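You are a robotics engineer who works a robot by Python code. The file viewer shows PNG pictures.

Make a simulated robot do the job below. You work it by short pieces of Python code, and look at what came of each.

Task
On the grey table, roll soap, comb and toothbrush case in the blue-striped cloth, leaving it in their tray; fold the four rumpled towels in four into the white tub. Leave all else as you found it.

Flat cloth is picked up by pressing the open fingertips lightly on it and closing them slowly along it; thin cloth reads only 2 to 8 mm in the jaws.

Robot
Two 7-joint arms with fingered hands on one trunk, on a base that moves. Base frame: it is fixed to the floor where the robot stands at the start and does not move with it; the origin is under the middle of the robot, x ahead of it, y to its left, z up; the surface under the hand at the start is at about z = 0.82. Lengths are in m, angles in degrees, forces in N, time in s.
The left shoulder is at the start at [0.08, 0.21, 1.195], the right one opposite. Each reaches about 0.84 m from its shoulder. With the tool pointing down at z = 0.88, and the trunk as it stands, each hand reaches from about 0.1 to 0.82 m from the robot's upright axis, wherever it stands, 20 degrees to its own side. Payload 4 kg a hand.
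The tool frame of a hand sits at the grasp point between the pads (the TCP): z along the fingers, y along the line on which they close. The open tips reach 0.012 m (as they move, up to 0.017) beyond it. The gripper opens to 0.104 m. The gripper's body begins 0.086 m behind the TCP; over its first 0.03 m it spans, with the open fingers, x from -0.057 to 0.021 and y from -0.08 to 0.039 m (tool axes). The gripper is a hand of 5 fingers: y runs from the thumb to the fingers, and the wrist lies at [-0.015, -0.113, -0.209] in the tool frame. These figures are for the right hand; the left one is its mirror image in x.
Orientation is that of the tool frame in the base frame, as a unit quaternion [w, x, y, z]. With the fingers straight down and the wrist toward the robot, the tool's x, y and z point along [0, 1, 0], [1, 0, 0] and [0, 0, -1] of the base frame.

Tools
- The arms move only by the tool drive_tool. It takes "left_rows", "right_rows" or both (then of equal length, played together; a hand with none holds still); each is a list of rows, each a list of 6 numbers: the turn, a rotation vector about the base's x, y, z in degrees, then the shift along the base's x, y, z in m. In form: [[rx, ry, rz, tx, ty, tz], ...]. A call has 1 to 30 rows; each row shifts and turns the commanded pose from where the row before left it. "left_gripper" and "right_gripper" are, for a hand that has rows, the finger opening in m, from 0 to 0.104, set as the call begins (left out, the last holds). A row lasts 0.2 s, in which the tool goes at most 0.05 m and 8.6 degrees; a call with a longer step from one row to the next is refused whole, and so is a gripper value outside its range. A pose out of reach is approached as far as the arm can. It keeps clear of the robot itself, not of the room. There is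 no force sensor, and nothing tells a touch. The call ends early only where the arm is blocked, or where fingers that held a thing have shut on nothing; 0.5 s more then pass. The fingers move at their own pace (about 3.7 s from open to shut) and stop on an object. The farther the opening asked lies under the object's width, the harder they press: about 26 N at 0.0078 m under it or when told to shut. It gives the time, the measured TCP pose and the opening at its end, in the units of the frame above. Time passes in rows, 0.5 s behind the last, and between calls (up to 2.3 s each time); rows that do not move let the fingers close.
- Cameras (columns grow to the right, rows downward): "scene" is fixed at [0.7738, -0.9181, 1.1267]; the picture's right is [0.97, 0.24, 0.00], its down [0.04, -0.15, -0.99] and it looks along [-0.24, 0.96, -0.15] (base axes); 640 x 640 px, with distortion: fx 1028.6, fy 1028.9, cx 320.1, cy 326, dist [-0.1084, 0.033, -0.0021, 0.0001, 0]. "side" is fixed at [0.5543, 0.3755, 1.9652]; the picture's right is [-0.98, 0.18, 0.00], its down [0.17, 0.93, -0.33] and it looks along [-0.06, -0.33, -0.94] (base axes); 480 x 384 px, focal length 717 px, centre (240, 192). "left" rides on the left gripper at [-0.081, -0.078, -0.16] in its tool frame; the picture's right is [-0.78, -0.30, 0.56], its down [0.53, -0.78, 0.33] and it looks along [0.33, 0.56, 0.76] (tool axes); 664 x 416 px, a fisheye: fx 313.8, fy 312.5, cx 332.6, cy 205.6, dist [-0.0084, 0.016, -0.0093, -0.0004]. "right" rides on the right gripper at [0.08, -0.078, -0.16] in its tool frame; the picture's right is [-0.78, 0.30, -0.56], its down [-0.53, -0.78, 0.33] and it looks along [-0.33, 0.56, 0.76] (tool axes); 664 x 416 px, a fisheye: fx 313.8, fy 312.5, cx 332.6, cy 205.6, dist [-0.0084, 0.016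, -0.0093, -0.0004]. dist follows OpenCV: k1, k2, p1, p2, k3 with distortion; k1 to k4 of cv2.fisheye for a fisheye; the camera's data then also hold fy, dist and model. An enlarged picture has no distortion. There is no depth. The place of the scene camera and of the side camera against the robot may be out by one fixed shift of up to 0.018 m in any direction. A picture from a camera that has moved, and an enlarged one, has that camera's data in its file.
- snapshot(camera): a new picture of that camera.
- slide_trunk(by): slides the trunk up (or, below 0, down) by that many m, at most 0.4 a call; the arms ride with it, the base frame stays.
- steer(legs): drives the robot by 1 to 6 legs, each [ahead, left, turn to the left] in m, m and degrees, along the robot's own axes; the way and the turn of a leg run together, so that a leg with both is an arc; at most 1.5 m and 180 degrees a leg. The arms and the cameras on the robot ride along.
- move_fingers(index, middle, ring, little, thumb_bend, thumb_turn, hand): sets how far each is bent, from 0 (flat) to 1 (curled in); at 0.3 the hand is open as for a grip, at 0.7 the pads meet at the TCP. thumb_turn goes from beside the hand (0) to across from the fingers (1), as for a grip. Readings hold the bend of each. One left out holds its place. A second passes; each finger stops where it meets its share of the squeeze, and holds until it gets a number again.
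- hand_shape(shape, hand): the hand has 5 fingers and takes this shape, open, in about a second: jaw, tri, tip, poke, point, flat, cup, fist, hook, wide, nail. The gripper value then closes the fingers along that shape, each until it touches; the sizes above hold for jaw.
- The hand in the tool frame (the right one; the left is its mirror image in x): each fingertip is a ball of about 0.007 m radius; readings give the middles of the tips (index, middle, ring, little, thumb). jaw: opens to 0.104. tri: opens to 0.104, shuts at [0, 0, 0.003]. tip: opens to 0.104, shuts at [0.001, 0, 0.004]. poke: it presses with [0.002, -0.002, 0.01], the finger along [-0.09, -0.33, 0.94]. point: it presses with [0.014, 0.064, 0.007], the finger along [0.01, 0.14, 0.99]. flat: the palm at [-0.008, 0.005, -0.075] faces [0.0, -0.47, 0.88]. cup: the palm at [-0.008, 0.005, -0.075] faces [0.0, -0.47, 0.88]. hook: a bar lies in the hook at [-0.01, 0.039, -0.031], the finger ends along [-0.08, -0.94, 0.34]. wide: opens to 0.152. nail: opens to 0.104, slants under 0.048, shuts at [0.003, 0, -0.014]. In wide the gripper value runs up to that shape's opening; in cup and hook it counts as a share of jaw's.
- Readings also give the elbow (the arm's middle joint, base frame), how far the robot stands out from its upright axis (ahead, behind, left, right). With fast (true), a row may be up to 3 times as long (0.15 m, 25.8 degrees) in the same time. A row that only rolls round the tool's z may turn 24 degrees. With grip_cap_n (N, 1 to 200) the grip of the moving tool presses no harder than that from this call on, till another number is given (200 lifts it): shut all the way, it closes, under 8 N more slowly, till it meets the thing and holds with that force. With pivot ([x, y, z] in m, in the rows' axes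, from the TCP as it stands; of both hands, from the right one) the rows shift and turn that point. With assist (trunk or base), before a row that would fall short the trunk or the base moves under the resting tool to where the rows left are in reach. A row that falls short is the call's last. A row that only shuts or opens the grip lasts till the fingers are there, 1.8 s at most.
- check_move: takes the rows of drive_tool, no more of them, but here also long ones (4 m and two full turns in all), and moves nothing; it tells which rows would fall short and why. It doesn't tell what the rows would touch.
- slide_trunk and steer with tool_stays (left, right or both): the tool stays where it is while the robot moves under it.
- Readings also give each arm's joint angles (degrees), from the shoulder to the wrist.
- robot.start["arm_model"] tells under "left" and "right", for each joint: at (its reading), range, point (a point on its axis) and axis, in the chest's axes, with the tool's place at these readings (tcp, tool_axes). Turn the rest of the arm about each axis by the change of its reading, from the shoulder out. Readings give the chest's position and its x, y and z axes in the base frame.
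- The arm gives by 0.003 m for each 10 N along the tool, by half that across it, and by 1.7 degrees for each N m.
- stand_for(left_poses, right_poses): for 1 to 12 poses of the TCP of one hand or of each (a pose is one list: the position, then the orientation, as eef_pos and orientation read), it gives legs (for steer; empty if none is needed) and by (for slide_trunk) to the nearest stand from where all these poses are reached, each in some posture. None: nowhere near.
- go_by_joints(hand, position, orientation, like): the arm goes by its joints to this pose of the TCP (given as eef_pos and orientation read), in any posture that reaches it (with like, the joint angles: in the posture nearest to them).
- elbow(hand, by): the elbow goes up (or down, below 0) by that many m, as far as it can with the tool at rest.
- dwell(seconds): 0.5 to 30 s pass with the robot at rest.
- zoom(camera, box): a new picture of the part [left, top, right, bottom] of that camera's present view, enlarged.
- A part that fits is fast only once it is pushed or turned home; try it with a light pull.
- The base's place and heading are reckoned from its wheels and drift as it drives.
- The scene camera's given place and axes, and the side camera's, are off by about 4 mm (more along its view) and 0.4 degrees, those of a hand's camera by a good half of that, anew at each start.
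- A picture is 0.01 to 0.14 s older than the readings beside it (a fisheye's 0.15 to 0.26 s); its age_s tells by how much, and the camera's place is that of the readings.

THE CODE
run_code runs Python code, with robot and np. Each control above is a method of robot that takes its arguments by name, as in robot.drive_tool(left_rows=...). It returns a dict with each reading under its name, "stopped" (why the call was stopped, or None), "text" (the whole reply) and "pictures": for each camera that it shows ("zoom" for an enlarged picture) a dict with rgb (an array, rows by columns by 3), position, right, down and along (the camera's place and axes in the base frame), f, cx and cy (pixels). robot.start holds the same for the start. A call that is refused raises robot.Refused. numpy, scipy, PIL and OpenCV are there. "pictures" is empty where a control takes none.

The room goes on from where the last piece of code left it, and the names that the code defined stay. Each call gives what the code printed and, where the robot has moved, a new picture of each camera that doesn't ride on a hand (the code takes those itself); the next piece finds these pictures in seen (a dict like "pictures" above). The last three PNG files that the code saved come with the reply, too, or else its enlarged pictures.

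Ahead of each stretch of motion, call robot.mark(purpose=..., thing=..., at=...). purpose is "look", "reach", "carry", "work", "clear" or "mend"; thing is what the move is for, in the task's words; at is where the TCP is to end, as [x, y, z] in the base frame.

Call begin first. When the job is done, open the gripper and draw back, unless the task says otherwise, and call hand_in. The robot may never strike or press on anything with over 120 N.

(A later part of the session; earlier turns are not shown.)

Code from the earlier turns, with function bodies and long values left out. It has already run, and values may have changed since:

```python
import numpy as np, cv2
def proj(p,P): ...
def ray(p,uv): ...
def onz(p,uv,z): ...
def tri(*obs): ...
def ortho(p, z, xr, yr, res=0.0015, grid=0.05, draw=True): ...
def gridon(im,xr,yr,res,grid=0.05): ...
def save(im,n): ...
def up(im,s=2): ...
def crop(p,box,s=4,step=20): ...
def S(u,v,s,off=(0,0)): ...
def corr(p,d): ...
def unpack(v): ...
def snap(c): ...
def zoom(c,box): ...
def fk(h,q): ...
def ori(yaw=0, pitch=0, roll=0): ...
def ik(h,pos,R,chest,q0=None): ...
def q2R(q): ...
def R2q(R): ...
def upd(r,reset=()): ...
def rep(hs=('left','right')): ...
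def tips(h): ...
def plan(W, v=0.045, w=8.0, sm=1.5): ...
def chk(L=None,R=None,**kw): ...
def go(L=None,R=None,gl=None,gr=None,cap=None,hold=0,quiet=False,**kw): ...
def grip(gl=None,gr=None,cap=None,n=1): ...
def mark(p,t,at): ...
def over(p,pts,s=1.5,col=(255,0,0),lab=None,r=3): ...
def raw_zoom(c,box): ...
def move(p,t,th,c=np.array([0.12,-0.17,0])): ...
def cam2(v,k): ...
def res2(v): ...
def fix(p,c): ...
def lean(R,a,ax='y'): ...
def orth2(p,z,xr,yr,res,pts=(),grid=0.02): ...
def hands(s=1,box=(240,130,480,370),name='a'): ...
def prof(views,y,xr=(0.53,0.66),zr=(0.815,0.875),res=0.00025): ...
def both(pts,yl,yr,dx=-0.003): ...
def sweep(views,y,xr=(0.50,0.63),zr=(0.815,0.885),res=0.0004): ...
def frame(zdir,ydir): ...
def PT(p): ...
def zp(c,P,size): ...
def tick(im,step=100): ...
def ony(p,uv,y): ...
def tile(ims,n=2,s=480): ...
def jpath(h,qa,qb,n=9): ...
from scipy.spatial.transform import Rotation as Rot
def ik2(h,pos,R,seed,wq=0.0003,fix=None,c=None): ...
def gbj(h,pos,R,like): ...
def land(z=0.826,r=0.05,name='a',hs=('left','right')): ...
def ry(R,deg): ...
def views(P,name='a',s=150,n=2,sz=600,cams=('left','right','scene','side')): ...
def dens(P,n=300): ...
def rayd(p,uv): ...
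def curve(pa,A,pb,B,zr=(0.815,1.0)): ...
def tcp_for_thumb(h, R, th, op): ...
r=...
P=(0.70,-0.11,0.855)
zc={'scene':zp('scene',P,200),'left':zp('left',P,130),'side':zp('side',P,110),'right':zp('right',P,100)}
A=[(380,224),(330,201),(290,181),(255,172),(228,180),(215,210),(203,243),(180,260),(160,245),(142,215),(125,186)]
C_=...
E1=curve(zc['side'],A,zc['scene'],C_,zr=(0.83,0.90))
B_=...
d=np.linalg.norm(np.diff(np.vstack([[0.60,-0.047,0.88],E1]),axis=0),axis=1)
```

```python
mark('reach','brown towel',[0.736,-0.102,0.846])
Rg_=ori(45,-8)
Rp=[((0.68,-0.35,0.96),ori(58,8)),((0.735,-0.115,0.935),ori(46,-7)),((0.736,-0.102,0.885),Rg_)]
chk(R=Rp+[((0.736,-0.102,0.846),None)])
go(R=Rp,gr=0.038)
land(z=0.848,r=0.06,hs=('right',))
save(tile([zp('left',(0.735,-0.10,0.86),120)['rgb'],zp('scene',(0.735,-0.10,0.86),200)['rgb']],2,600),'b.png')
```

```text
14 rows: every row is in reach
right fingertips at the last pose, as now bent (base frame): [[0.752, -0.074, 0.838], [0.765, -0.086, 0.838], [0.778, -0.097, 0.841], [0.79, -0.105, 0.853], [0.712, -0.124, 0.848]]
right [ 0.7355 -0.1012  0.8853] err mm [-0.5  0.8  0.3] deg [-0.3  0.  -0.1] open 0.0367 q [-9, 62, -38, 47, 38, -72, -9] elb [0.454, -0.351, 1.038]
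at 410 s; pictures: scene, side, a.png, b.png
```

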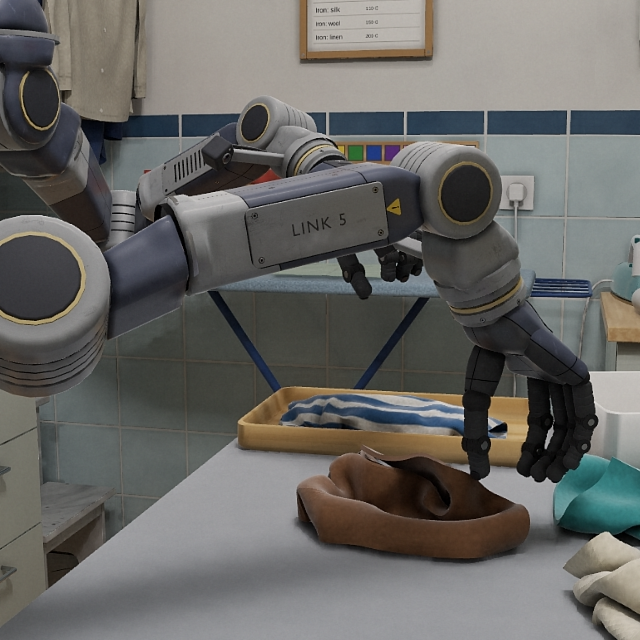

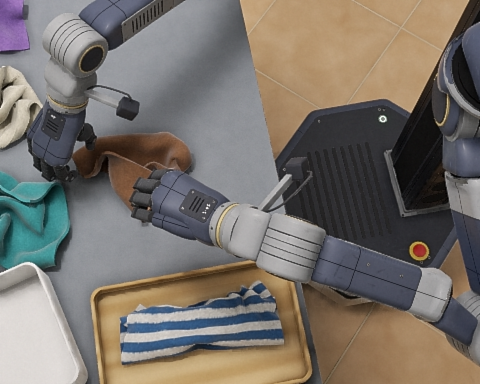

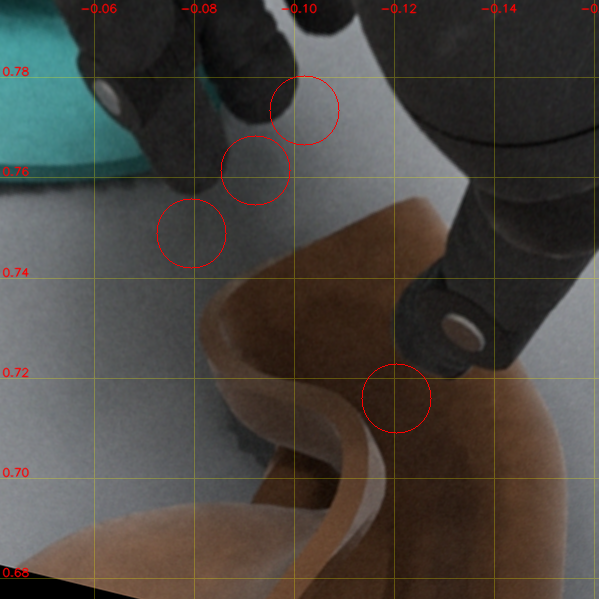

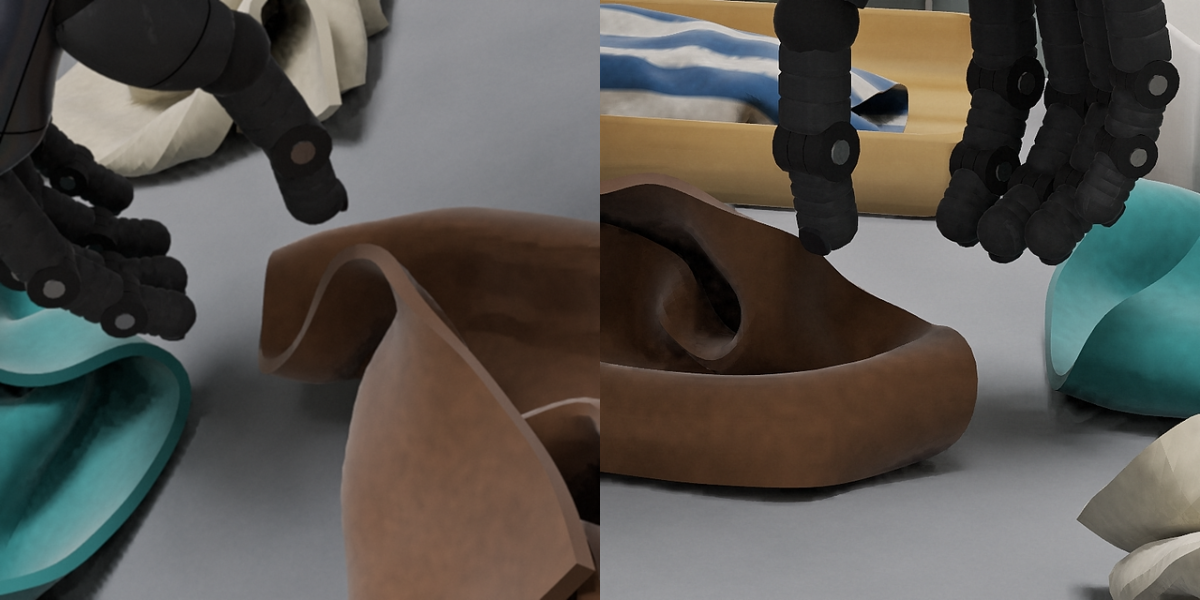

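```python
go(R=[((0.738,-0.105,0.868),None),((0.738,-0.105,0.846),None)],v=0.015,sm=0.5)
mark('work','brown towel',[0.68,-0.30,1.10])
grip(gr=0,cap=22,n=2)
go(R=[((0.732,-0.112,0.885),None)],v=0.015)
save(tile([zp('left',(0.73,-0.11,0.87),150)['rgb'],zp('scene',(0.72,-0.11,0.87),230)['rgb'],zoom('right',(184,130,424,370))['rgb']],3,500),'b.png')
```

```text
right [ 0.7378 -0.1041  0.8452] err mm [-0.2  0.9 -0.8] deg [-0.3  0.  -0. ] open 0.0367 q [-9, 59, -38, 43, 37, -67, -12] elb [0.446, -0.349, 1.027]
right [ 0.7378 -0.104   0.8454] err mm [-0.2  1.  -0.6] deg [-0.3  0.  -0. ] open 0.0 q [-9, 59, -38, 43, 37, -67, -12] elb [0.446, -0.349, 1.027]
right [ 0.7316 -0.1103  0.8848] err mm [-0.4  1.7 -0.2] deg [-0.2 -0.1 -0. ] open 0.0 q [-7, 60, -39, 50, 38, -73, -9] elb [0.452, -0.36, 1.034]
at 415 s; pictures: scene, side, b.png
```

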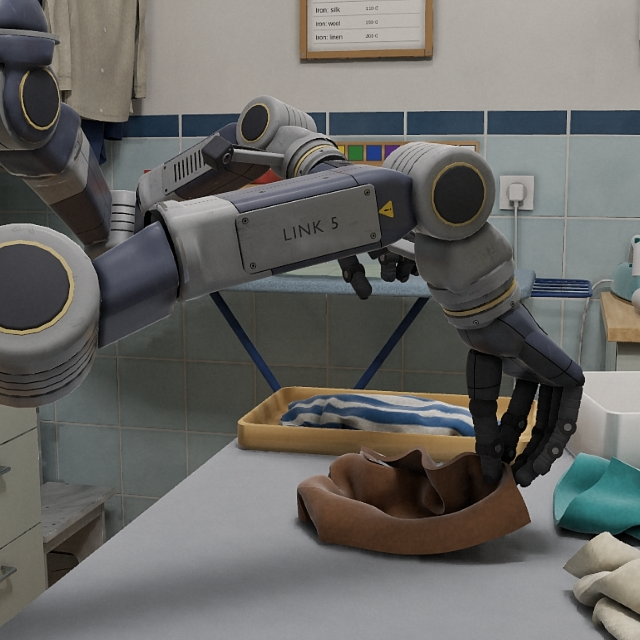

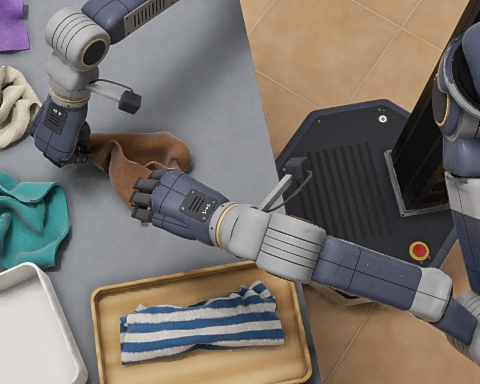

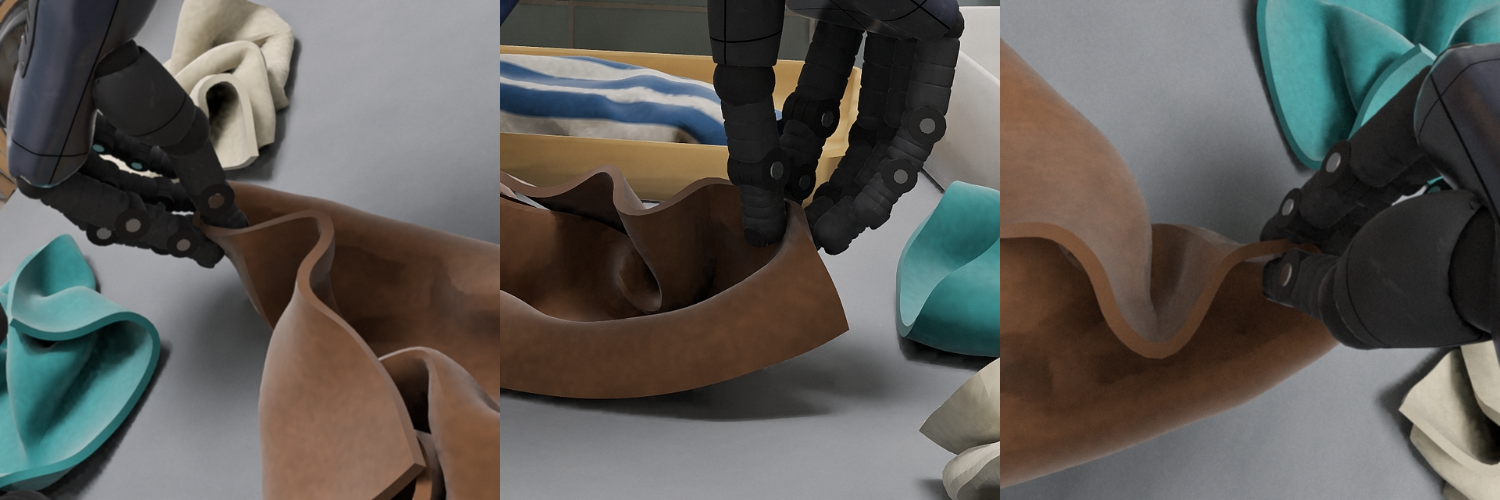

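```python
Rp=[((0.71,-0.16,1.02),ori(35,2)),((0.69,-0.25,1.17),ori(20,12))]
chk(R=Rp)
go(R=Rp,hold=3)
pl=snap('left'); pr=snap('right')
save(tile([pl['rgb'],pr['rgb']],2,664),'a.png')
```

```text
9 rows: every row is in reach
right fingertips at the last pose, as now bent (base frame): [[0.69, -0.241, 1.166], [0.697, -0.256, 1.167], [0.698, -0.274, 1.17], [0.703, -0.288, 1.182], [0.683, -0.251, 1.164]]
right [ 0.6891 -0.2492  1.1702] err mm [-0.9  0.8  0.2] deg [ 0.  -0.  -0.1] open 0.0 q [11, 73, -26, 92, 34, -104, 16] elb [0.473, -0.439, 1.087]
at 417 s; pictures: scene, side, a.png
```

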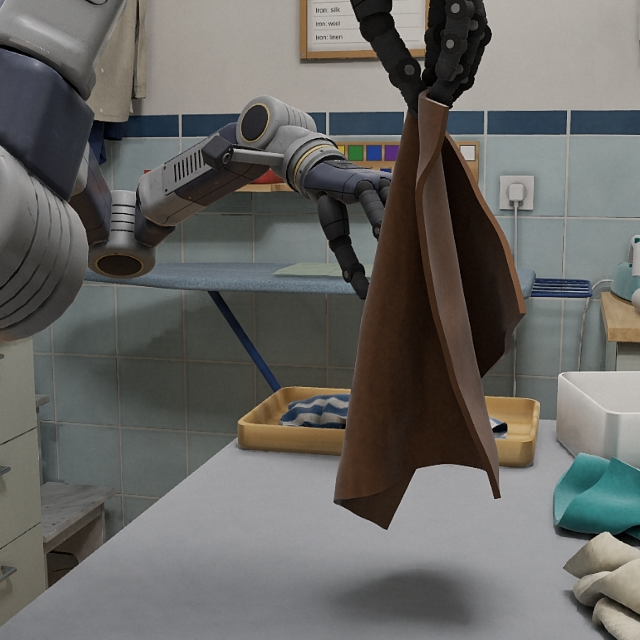

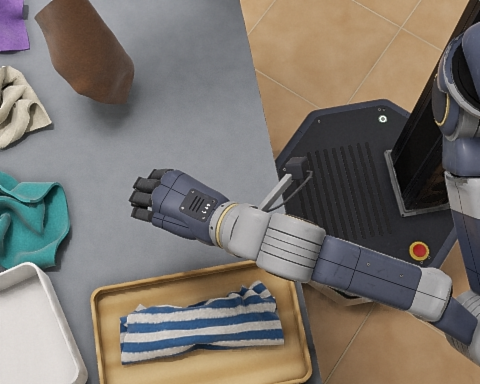

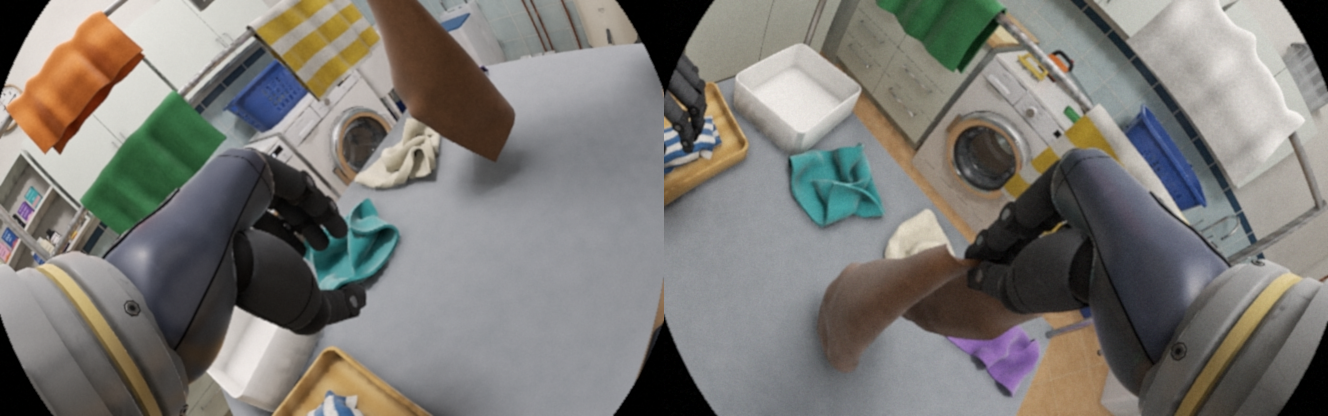

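```python
P=(0.70,-0.22,1.02)
zc={'scene':zp('scene',P,460),'left':zp('left',P,260),'side':zp('side',P,170),'right':zp('right',P,240)}
save(np.hstack([tick(zc['scene']['rgb']),tick(zc['right']['rgb'])[:640,:640]]),'a.png')
save(np.hstack([np.pad(tick(zc['side']['rgb']),((0,280),(0,0),(0,0))),tick(zc['left']['rgb'])]),'b.png')
```

```text
at 420 s; pictures: a.png, b.png
```

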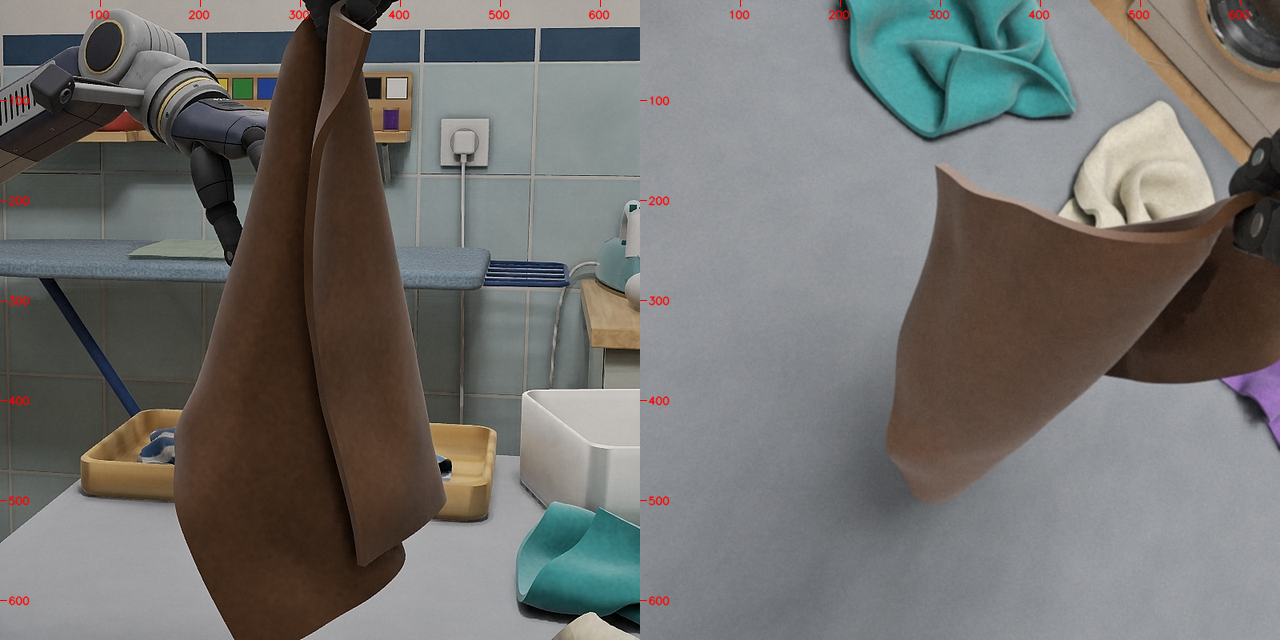

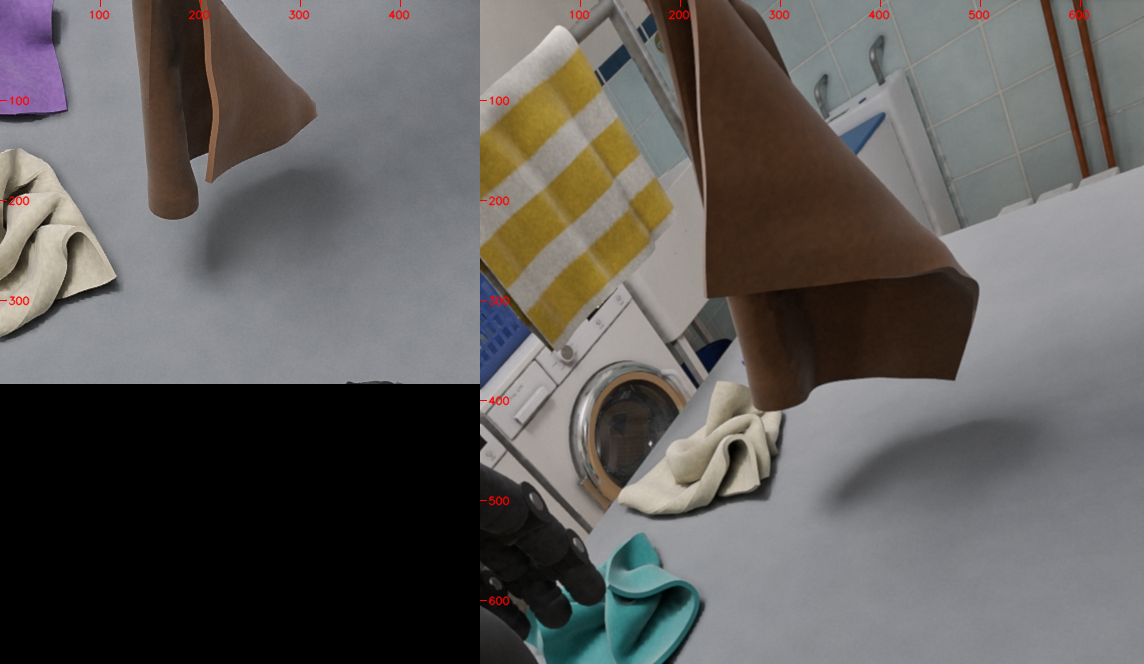

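```python
print('C',tri((zc['right'],(298,166)),(zc['side'],(209,181)),(zc['left'],(227,296))))
print('bottom',tri((zc['left'],(475,379)),(zc['side'],(316,114))))
zd={'scene':zp('scene',P,460),'left':zp('left',P,260),'side':zp('side',P,170),'right':zp('right',P,240)}
save(np.hstack([tick(zd['scene']['rgb']),tick(zd['right']['rgb'])[:640,:640]]),'a.png')
save(np.hstack([np.pad(tick(zd['side']['rgb']),((0,280),(0,0),(0,0))),tick(zd['left']['rgb'])]),'b.png')
```

```text
C (array([ 0.67740097, -0.15288729,  1.03676061]), [0.0031, 0.003, 0.0032])
bottom (array([ 0.62451745, -0.26640524,  0.88541192]), [0.0183, 0.0183])
at 423 s; pictures: a.png, b.png
```

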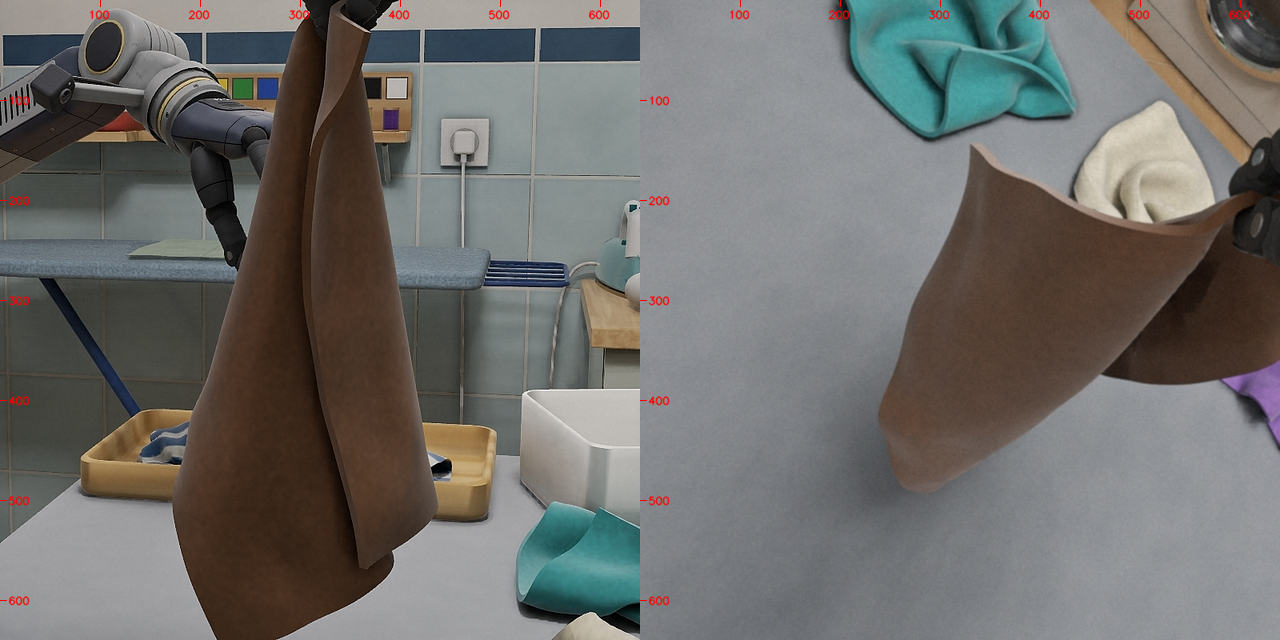

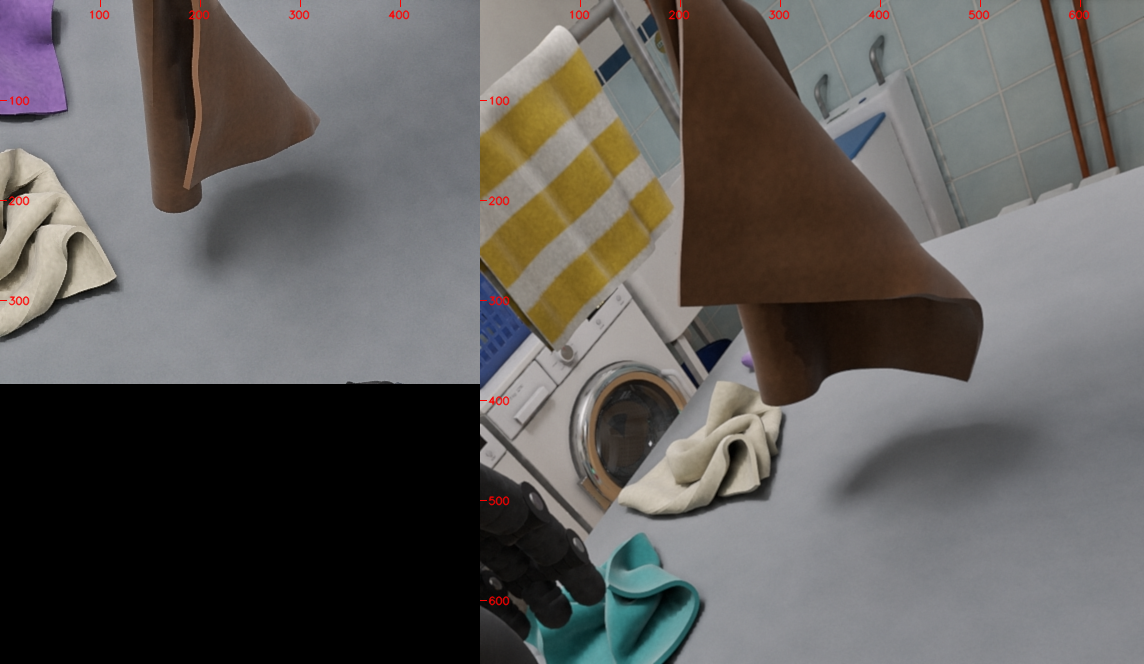

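```python
r=robot.dwell(seconds=4)
P=(0.675,-0.17,1.03)
zd={'left':zp('left',P,200),'side':zp('side',P,130),'right':zp('right',P,220)}
save(np.hstack([np.pad(tick(zd['side']['rgb']),((0,280),(0,0),(0,0))),tick(zd['left']['rgb']),tick(zd['right']['rgb'])]),'b.png')
```

```text
at 429 s; pictures: scene, side, b.png
```

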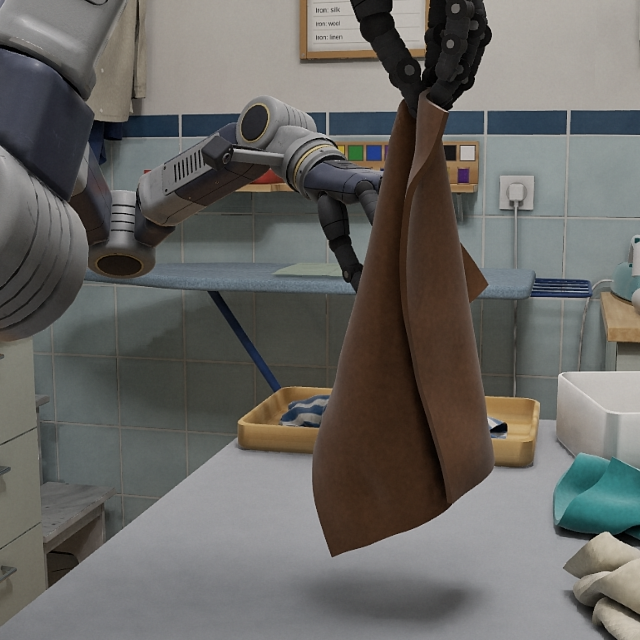

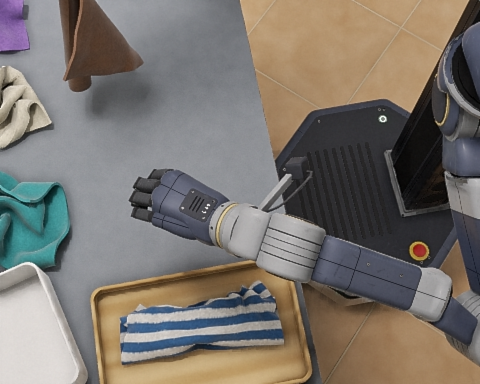

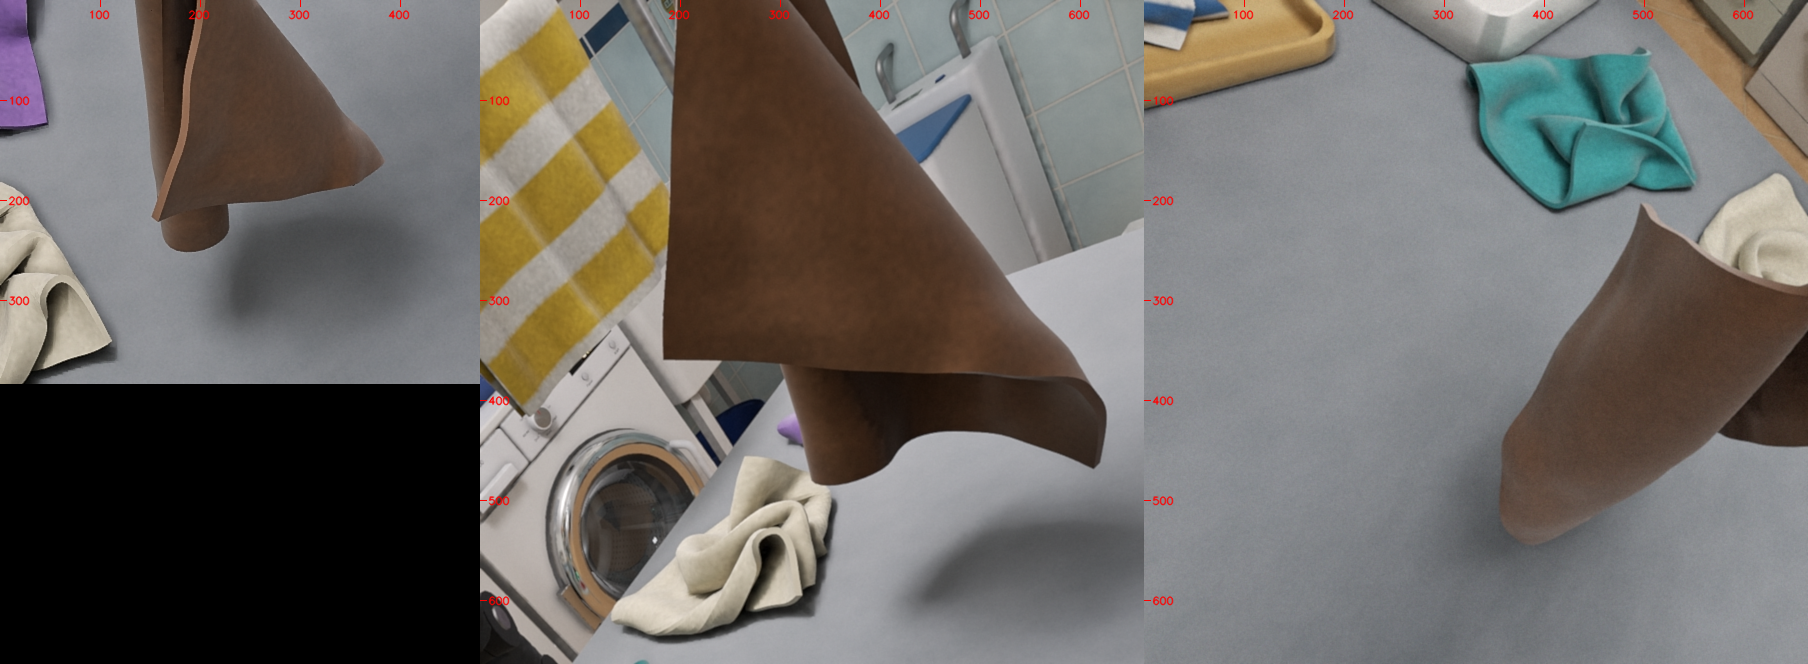

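```python
go(R=[((0.69,-0.25,1.098),ori(24,12))],v=0.025,hold=5)
P=(0.675,-0.17,0.97)
zd={'left':zp('left',P,200),'side':zp('side',P,130),'right':zp('right',P,220)}
save(np.hstack([np.pad(tick(zd['side']['rgb']),((0,280),(0,0),(0,0))),tick(zd['left']['rgb']),tick(zd['right']['rgb'])]),'b.png')
```

```text
right [ 0.6895 -0.2493  1.0984] err mm [-0.5  0.7  0.4] deg [-0.2  0.  -0.1] open 0.0 q [15, 60, -30, 97, 33, -96, 11] elb [0.44, -0.45, 1.031]
at 432 s; pictures: scene, side, b.png
```

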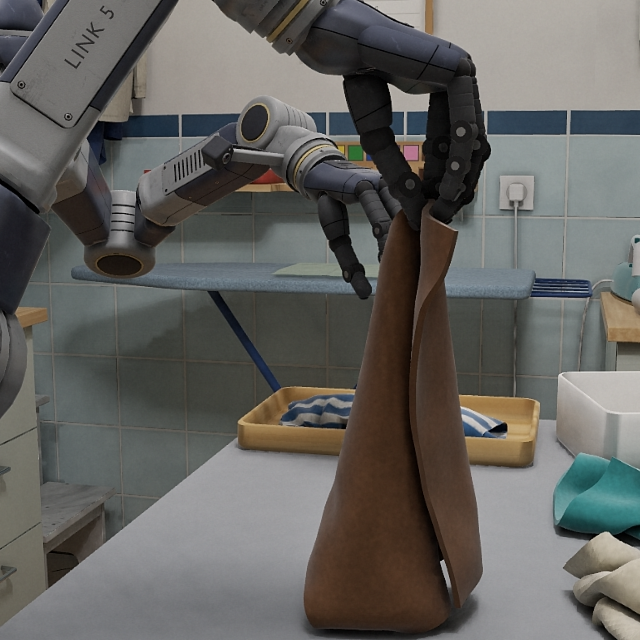

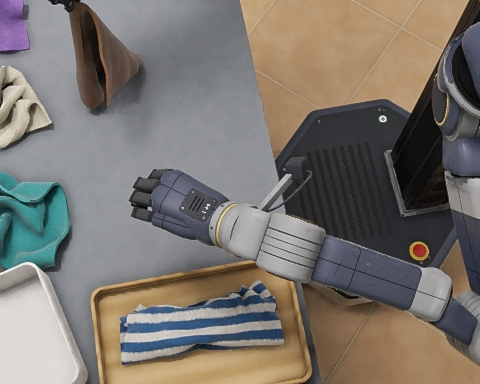

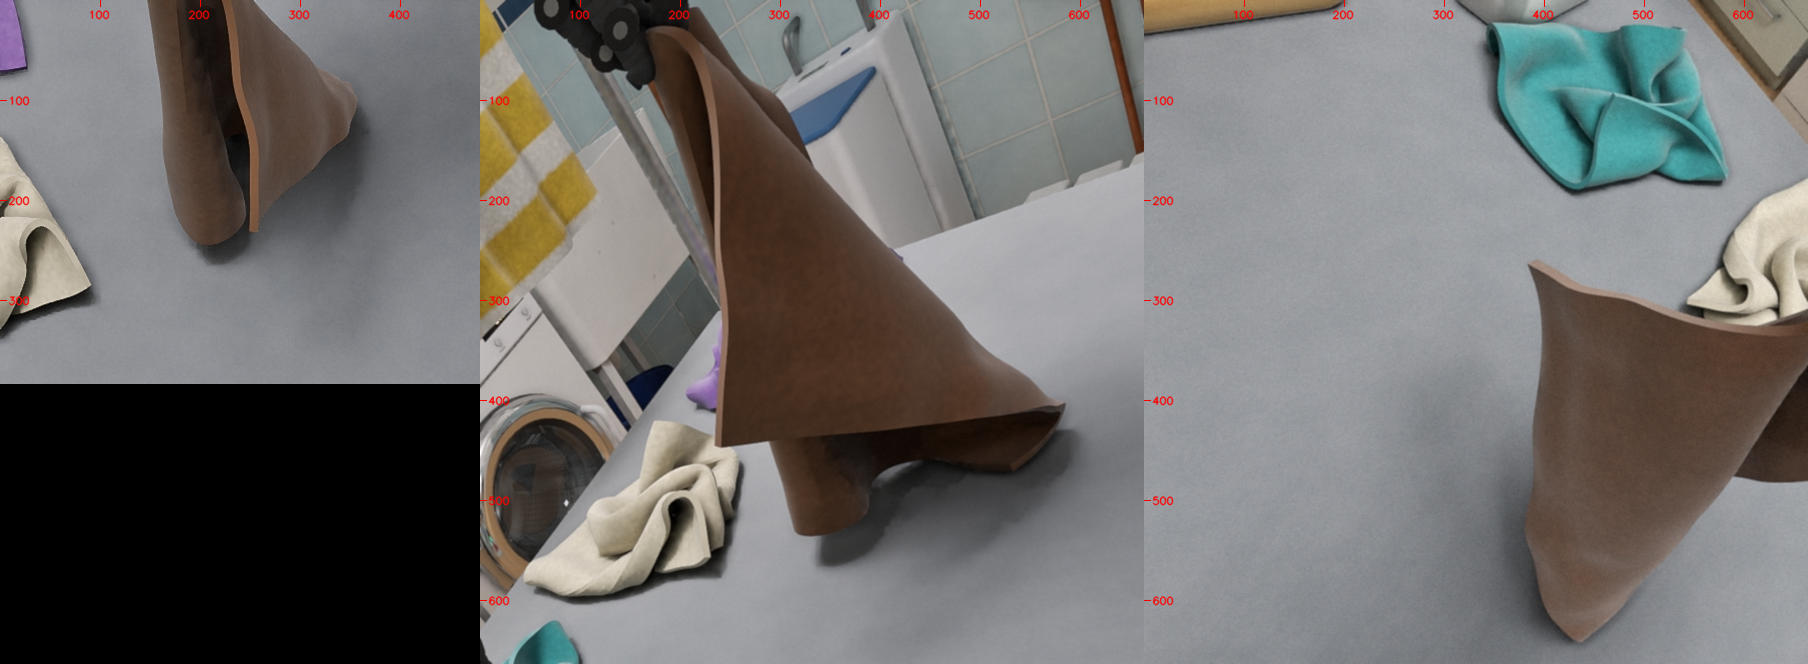

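```python
C=tri((zd['side'],(254,231)),(zd['left'],(238,445)),(zd['right'],(388,263))); print(C)
T=curve(zd['left'],[(241,400),(244,340),(240,260),(237,160)],zd['right'],[(388,263),(420,283),(480,298),(550,322),(620,332),(660,328)],zr=(0.9,1.15)) if False else None
def curve2(pa,A,pb,B,dr=(0.05,0.7)):
    Bd=dens(B); out=[]; o=np.array(pa['position'])
    for uv in A:
        d=rayd(pa,uv); d=d/np.linalg.norm(d); Ps=o+np.linspace(dr[0],dr[1],700)[:,None]*d
        U=np.array([proj(pb,P) for P in Ps]).reshape(len(Ps),-1)[:,:2]
        D=np.linalg.norm(U[:,None]-Bd[None],axis=2).min(1); i=D.argmin(); out.append(Ps[i]); print(uv,Ps[i].round(4),D[i].round(1))
    return np.array(out)
T=curve2(zd['right'],[(420,283),(480,298),(550,322)],zd['left'],[(238,445),(241,400),(244,340),(240,260),(237,160),(228,70)],dr=(0.1,0.45))
Sd=curve2(zd['left'],[(280,441),(340,436),(420,425)],zd['right'],[(385,266),(397,320),(395,380),(390,450),(383,520)],dr=(0.2,0.55))
ze={'left':zp('left',P,200),'side':zp('side',P,130)}
save(np.hstack([np.pad(tick(ze['side']['rgb']),((0,280),(0,0),(0,0))),tick(ze['left']['rgb'])]),'b.png')
```

```text
(array([ 0.6707998, -0.1487616,  0.9660674]), [0.0017, 0.0022, 0.0033])
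(420, 283) [ 0.6577 -0.1715  1.0005] 12.0
(480, 298) [ 0.676  -0.1884  0.992 ] 5.5
(550, 322) [ 0.7005 -0.2147  0.9783] 3.7
(280, 441) [ 0.6638 -0.1605  0.9555] 0.2
(340, 436) [ 0.655  -0.1834  0.9357] 0.5
(420, 425) [ 0.6384 -0.211   0.9138] 0.4
at 434 s; pictures: b.png
```

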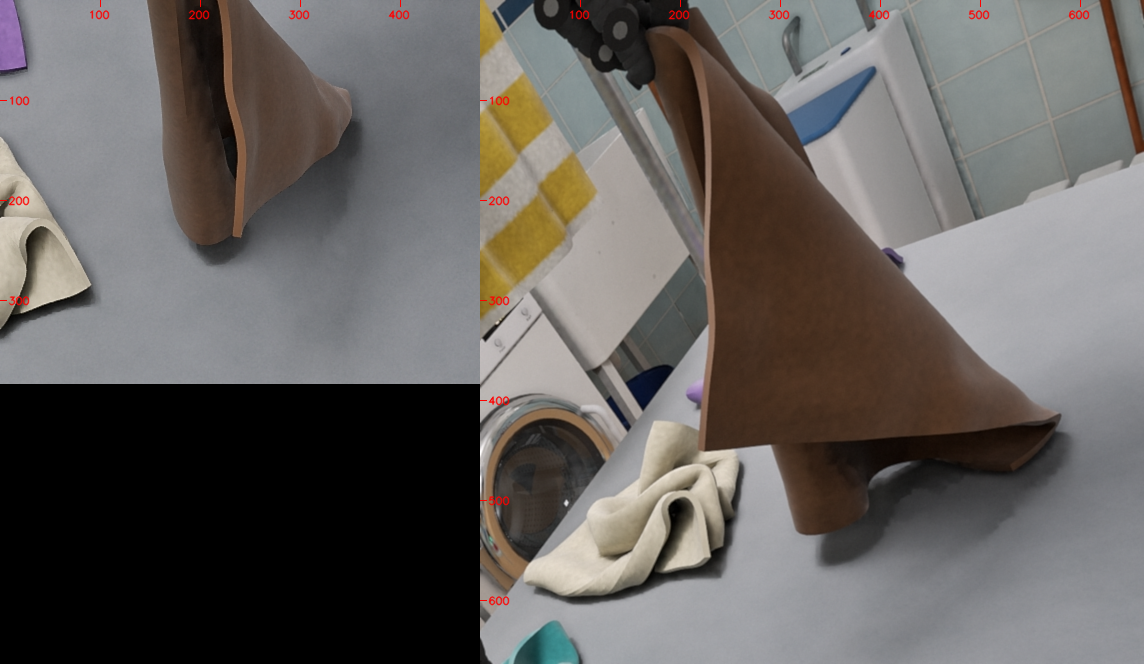

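```python
def fr(y,z):
    y=np.array(y,float); y/=np.linalg.norm(y); z=np.array(z,float); z-=y*(z@y); z/=np.linalg.norm(z)
    return Rot.from_matrix(np.c_[np.cross(y,z),y,z])
mark('reach','brown towel',[0.67,-0.17,0.968])
Rg_=fr((0.96,-0.24,-0.08),(-0.14,-0.6,-0.79))
G=np.array([0.671,-0.168,0.970]); d=np.array([-0.22,-0.97,0.0])
Lp=[(G-0.075*d+[0,0,0.01],Rg_),(G-0.04*d,None)]
chk(L=Lp+[(G,None)])
go(L=Lp,gl=0.05)
print(tips('left').round(3))
save(tile([zoom('left',(200,90,500,390))['rgb'],zp('right',G,200)['rgb'],zp('side',G,130)['rgb']],3,600),'b.png')
```

```text
10 rows: every row is in reach
left fingertips at the last pose, as now bent (base frame): [[0.692, -0.181, 0.968], [0.694, -0.168, 0.958], [0.698, -0.153, 0.95], [0.705, -0.135, 0.951], [0.647, -0.164, 0.969]]
left [ 0.6804 -0.13    0.9702] err mm [ 0.6 -0.8  0.2] deg [-0.1  0.1 -0.1] open 0.0473 q [39, 66, -75, 84, 80, -56, 36] elb [0.398, 0.23, 1.07]
[[ 0.709 -0.145  0.968]
 [ 0.712 -0.132  0.958]
 [ 0.717 -0.116  0.949]
 [ 0.722 -0.099  0.951]
 [ 0.648 -0.123  0.971]]
at 437 s; pictures: scene, side, b.png
```

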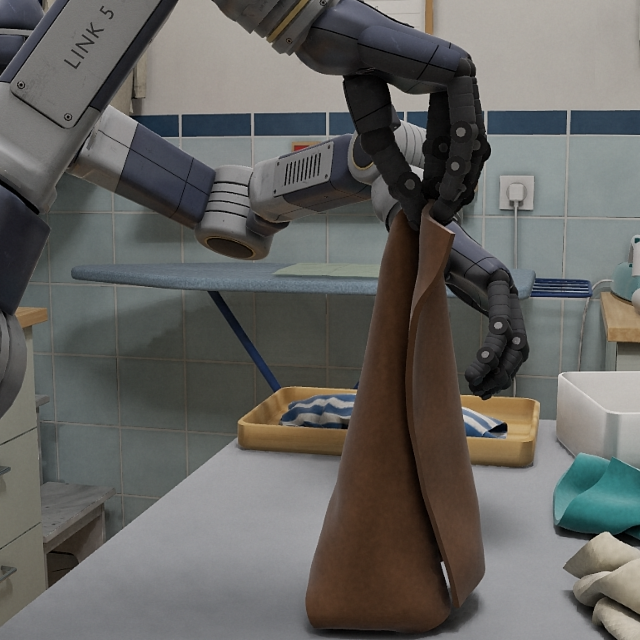

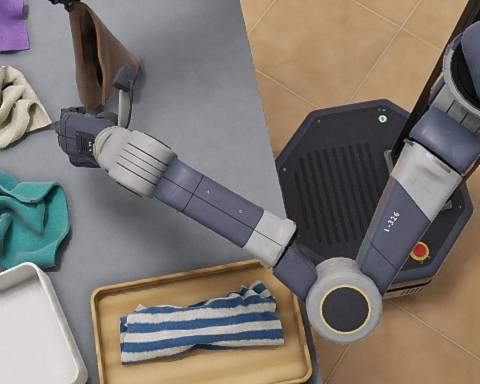

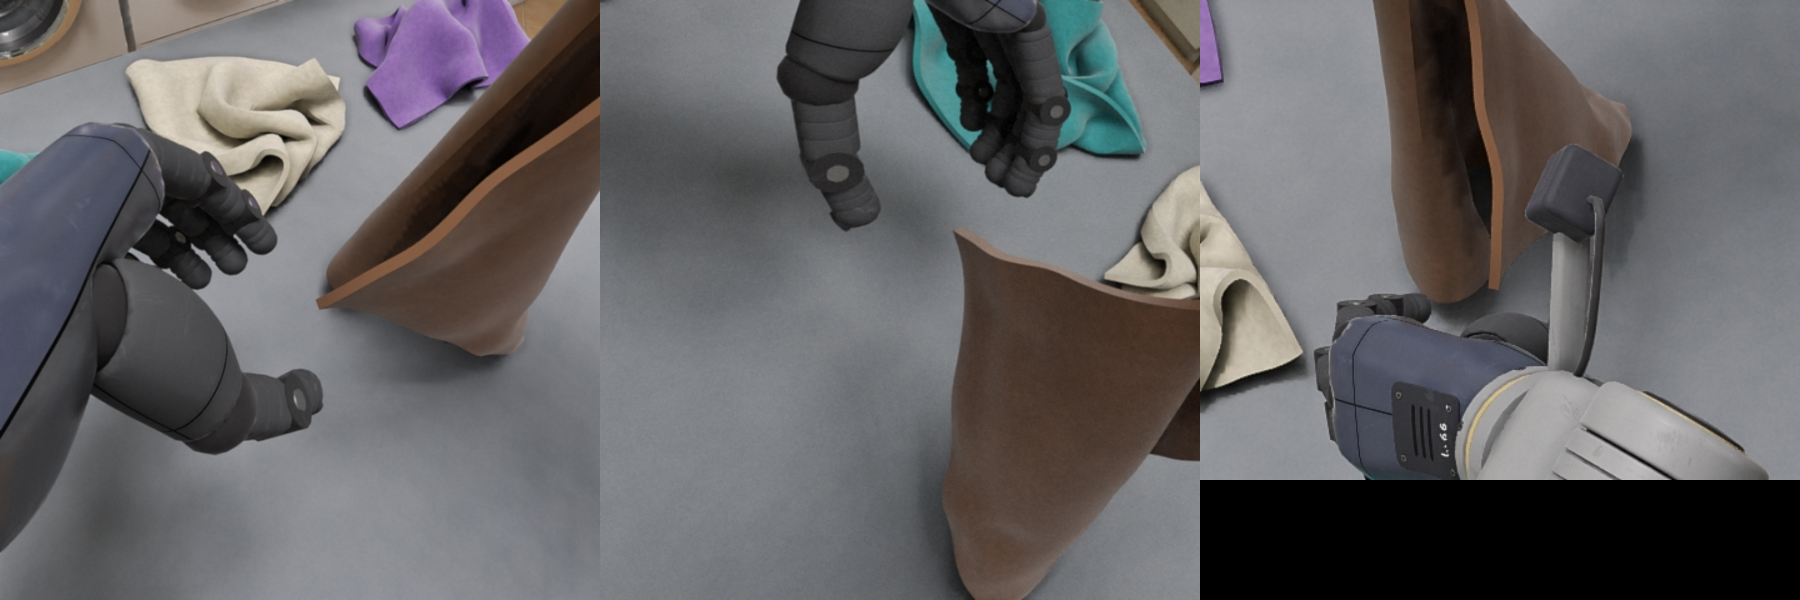

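```python
go(L=[(G+[0,0,0.001],None)],v=0.02)
grip(gl=0,cap=22,n=2)
save(tile([zoom('left',(200,90,500,390))['rgb'],zp('right',G,160)['rgb']],2,600),'b.png')
def hand_ori(h,yaw,pitch,lean):
    # yaw/lean positive = wrist outward, pitch positive = wrist back
    s=1 if h=='left' else -1
    R0=fr((1,0,0),(0,-s*np.sin(np.radians(lean)),-np.cos(np.radians(lean))))
    return Rot.from_rotvec([0,0,-s*np.radians(yaw)])*Rot.from_rotvec([0,-np.radians(pitch),0])*R0
Lp=[((0.665,-0.125,1.03),None),((0.64,-0.072,1.115),hand_ori('left',10,10,28))]
Rp=[((0.68,-0.245,1.11),None),((0.64,-0.232,1.115),hand_ori('right',10,10,22))]
chk(L=Lp,R=Rp,v=0.035)
```

```text
left [ 0.6714 -0.1684  0.9711] err mm [ 0.4 -0.4  0.1] deg [-0.   0.1 -0.1] open 0.0473 q [35, 66, -76, 85, 74, -54, 44] elb [0.412, 0.214, 1.071]
left [ 0.6714 -0.1682  0.9713] err mm [ 0.4 -0.2  0.3] deg [-0.1  0.1 -0.1] open 0.0 q [35, 66, -76, 85, 75, -54, 43] elb [0.412, 0.214, 1.07]
7 rows: every row is in reach
left fingertips at the last pose, as now bent (base frame): [[0.646, -0.082, 1.115], [0.645, -0.07, 1.107], [0.647, -0.049, 1.102], [0.651, -0.031, 1.106], [0.632, -0.076, 1.111]]
right fingertips at the last pose, as now bent (base frame): [[0.641, -0.222, 1.114], [0.646, -0.238, 1.108], [0.645, -0.255, 1.105], [0.649, -0.273, 1.111], [0.632, -0.231, 1.11]]
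at 441 s; pictures: scene, side, b.png
```

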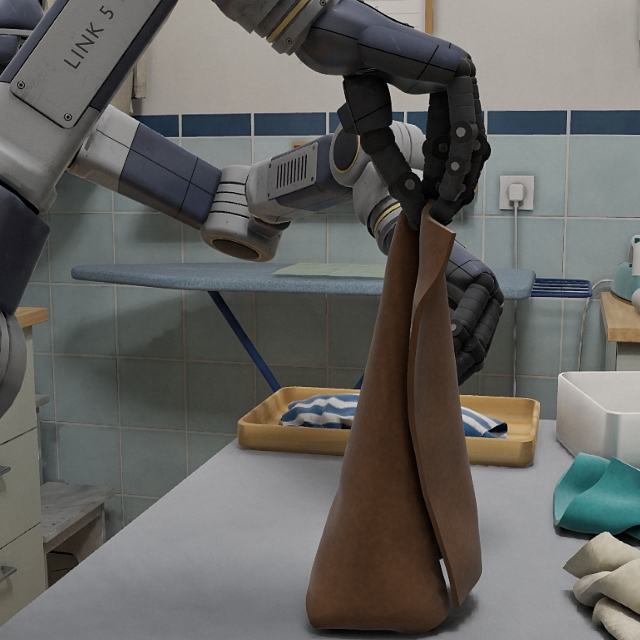

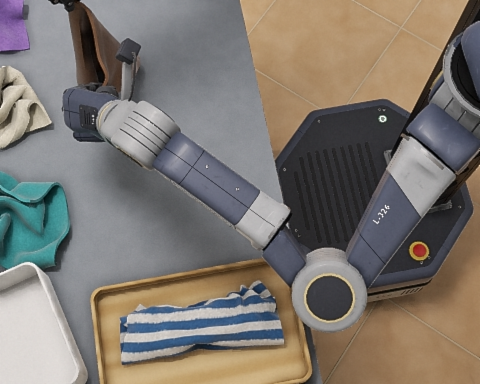

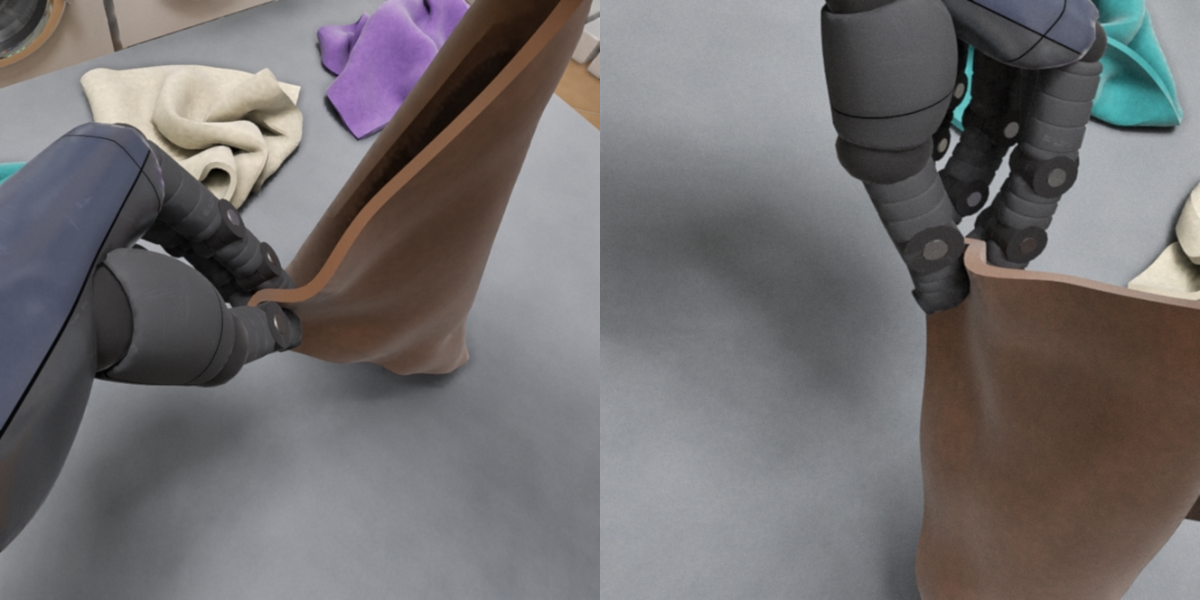

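```python
mark('work','brown towel',[0.64,-0.072,1.115])
go(L=Lp,R=Rp,v=0.035,hold=2)
pl=snap('left'); pr=snap('right')
save(tile([pl['rgb'],pr['rgb']],2,664),'a.png')
```

```text
left [ 0.6406 -0.0718  1.1148] err mm [ 0.6  0.2 -0.2] deg [-0. -0. -0.] open 0.0 q [52, 81, -66, 106, 75, -63, 49] elb [0.365, 0.287, 1.14]
right [ 0.6398 -0.2317  1.1147] err mm [-0.2  0.3 -0.3] deg [-0.4  0.2 -0.1] open 0.0 q [12, 55, -21, 107, 36, -103, 31] elb [0.427, -0.434, 1.007]
at 443 s; pictures: scene, side, a.png
```

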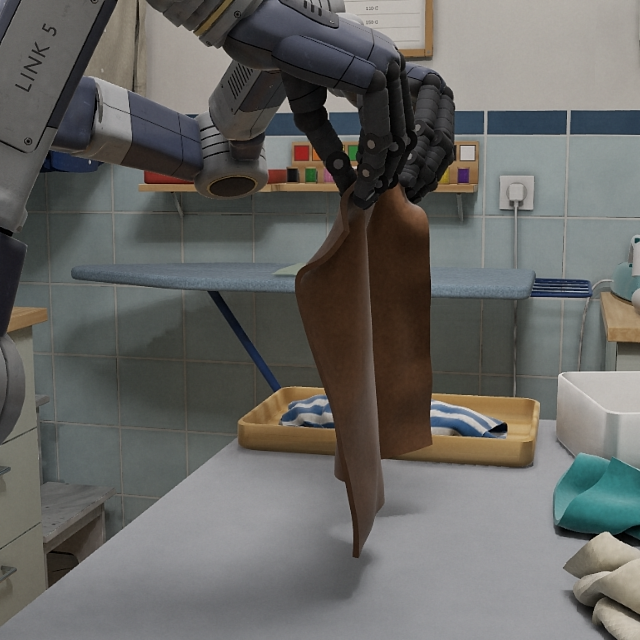

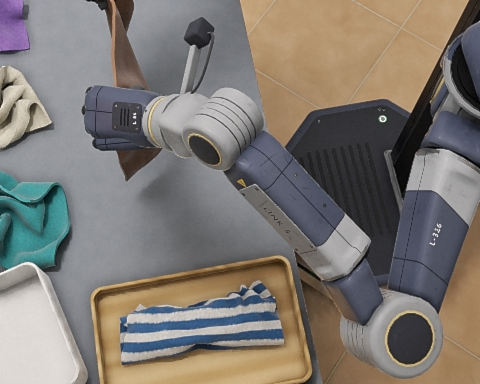

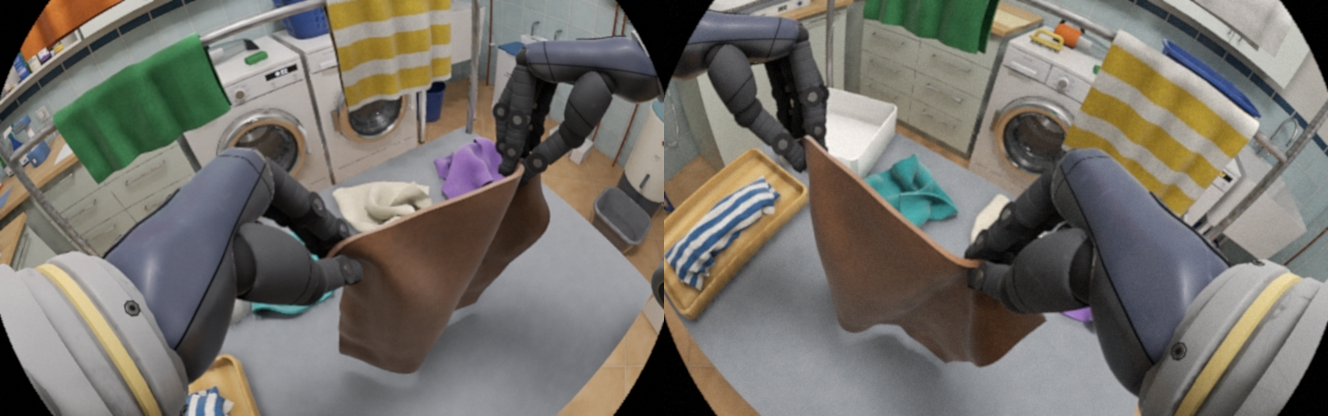

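```python
P=(0.64,-0.2,0.99)
zd={'scene':zp('scene',P,460),'left':zp('left',P,340),'right':zp('right',P,340)}
save(np.hstack([np.pad(tick(zd['scene']['rgb']),((0,24),(0,0),(0,0))),tick(zd['left']['rgb']),tick(zd['right']['rgb'])]),'b.png')
```

```text
at 446 s; pictures: b.png
```

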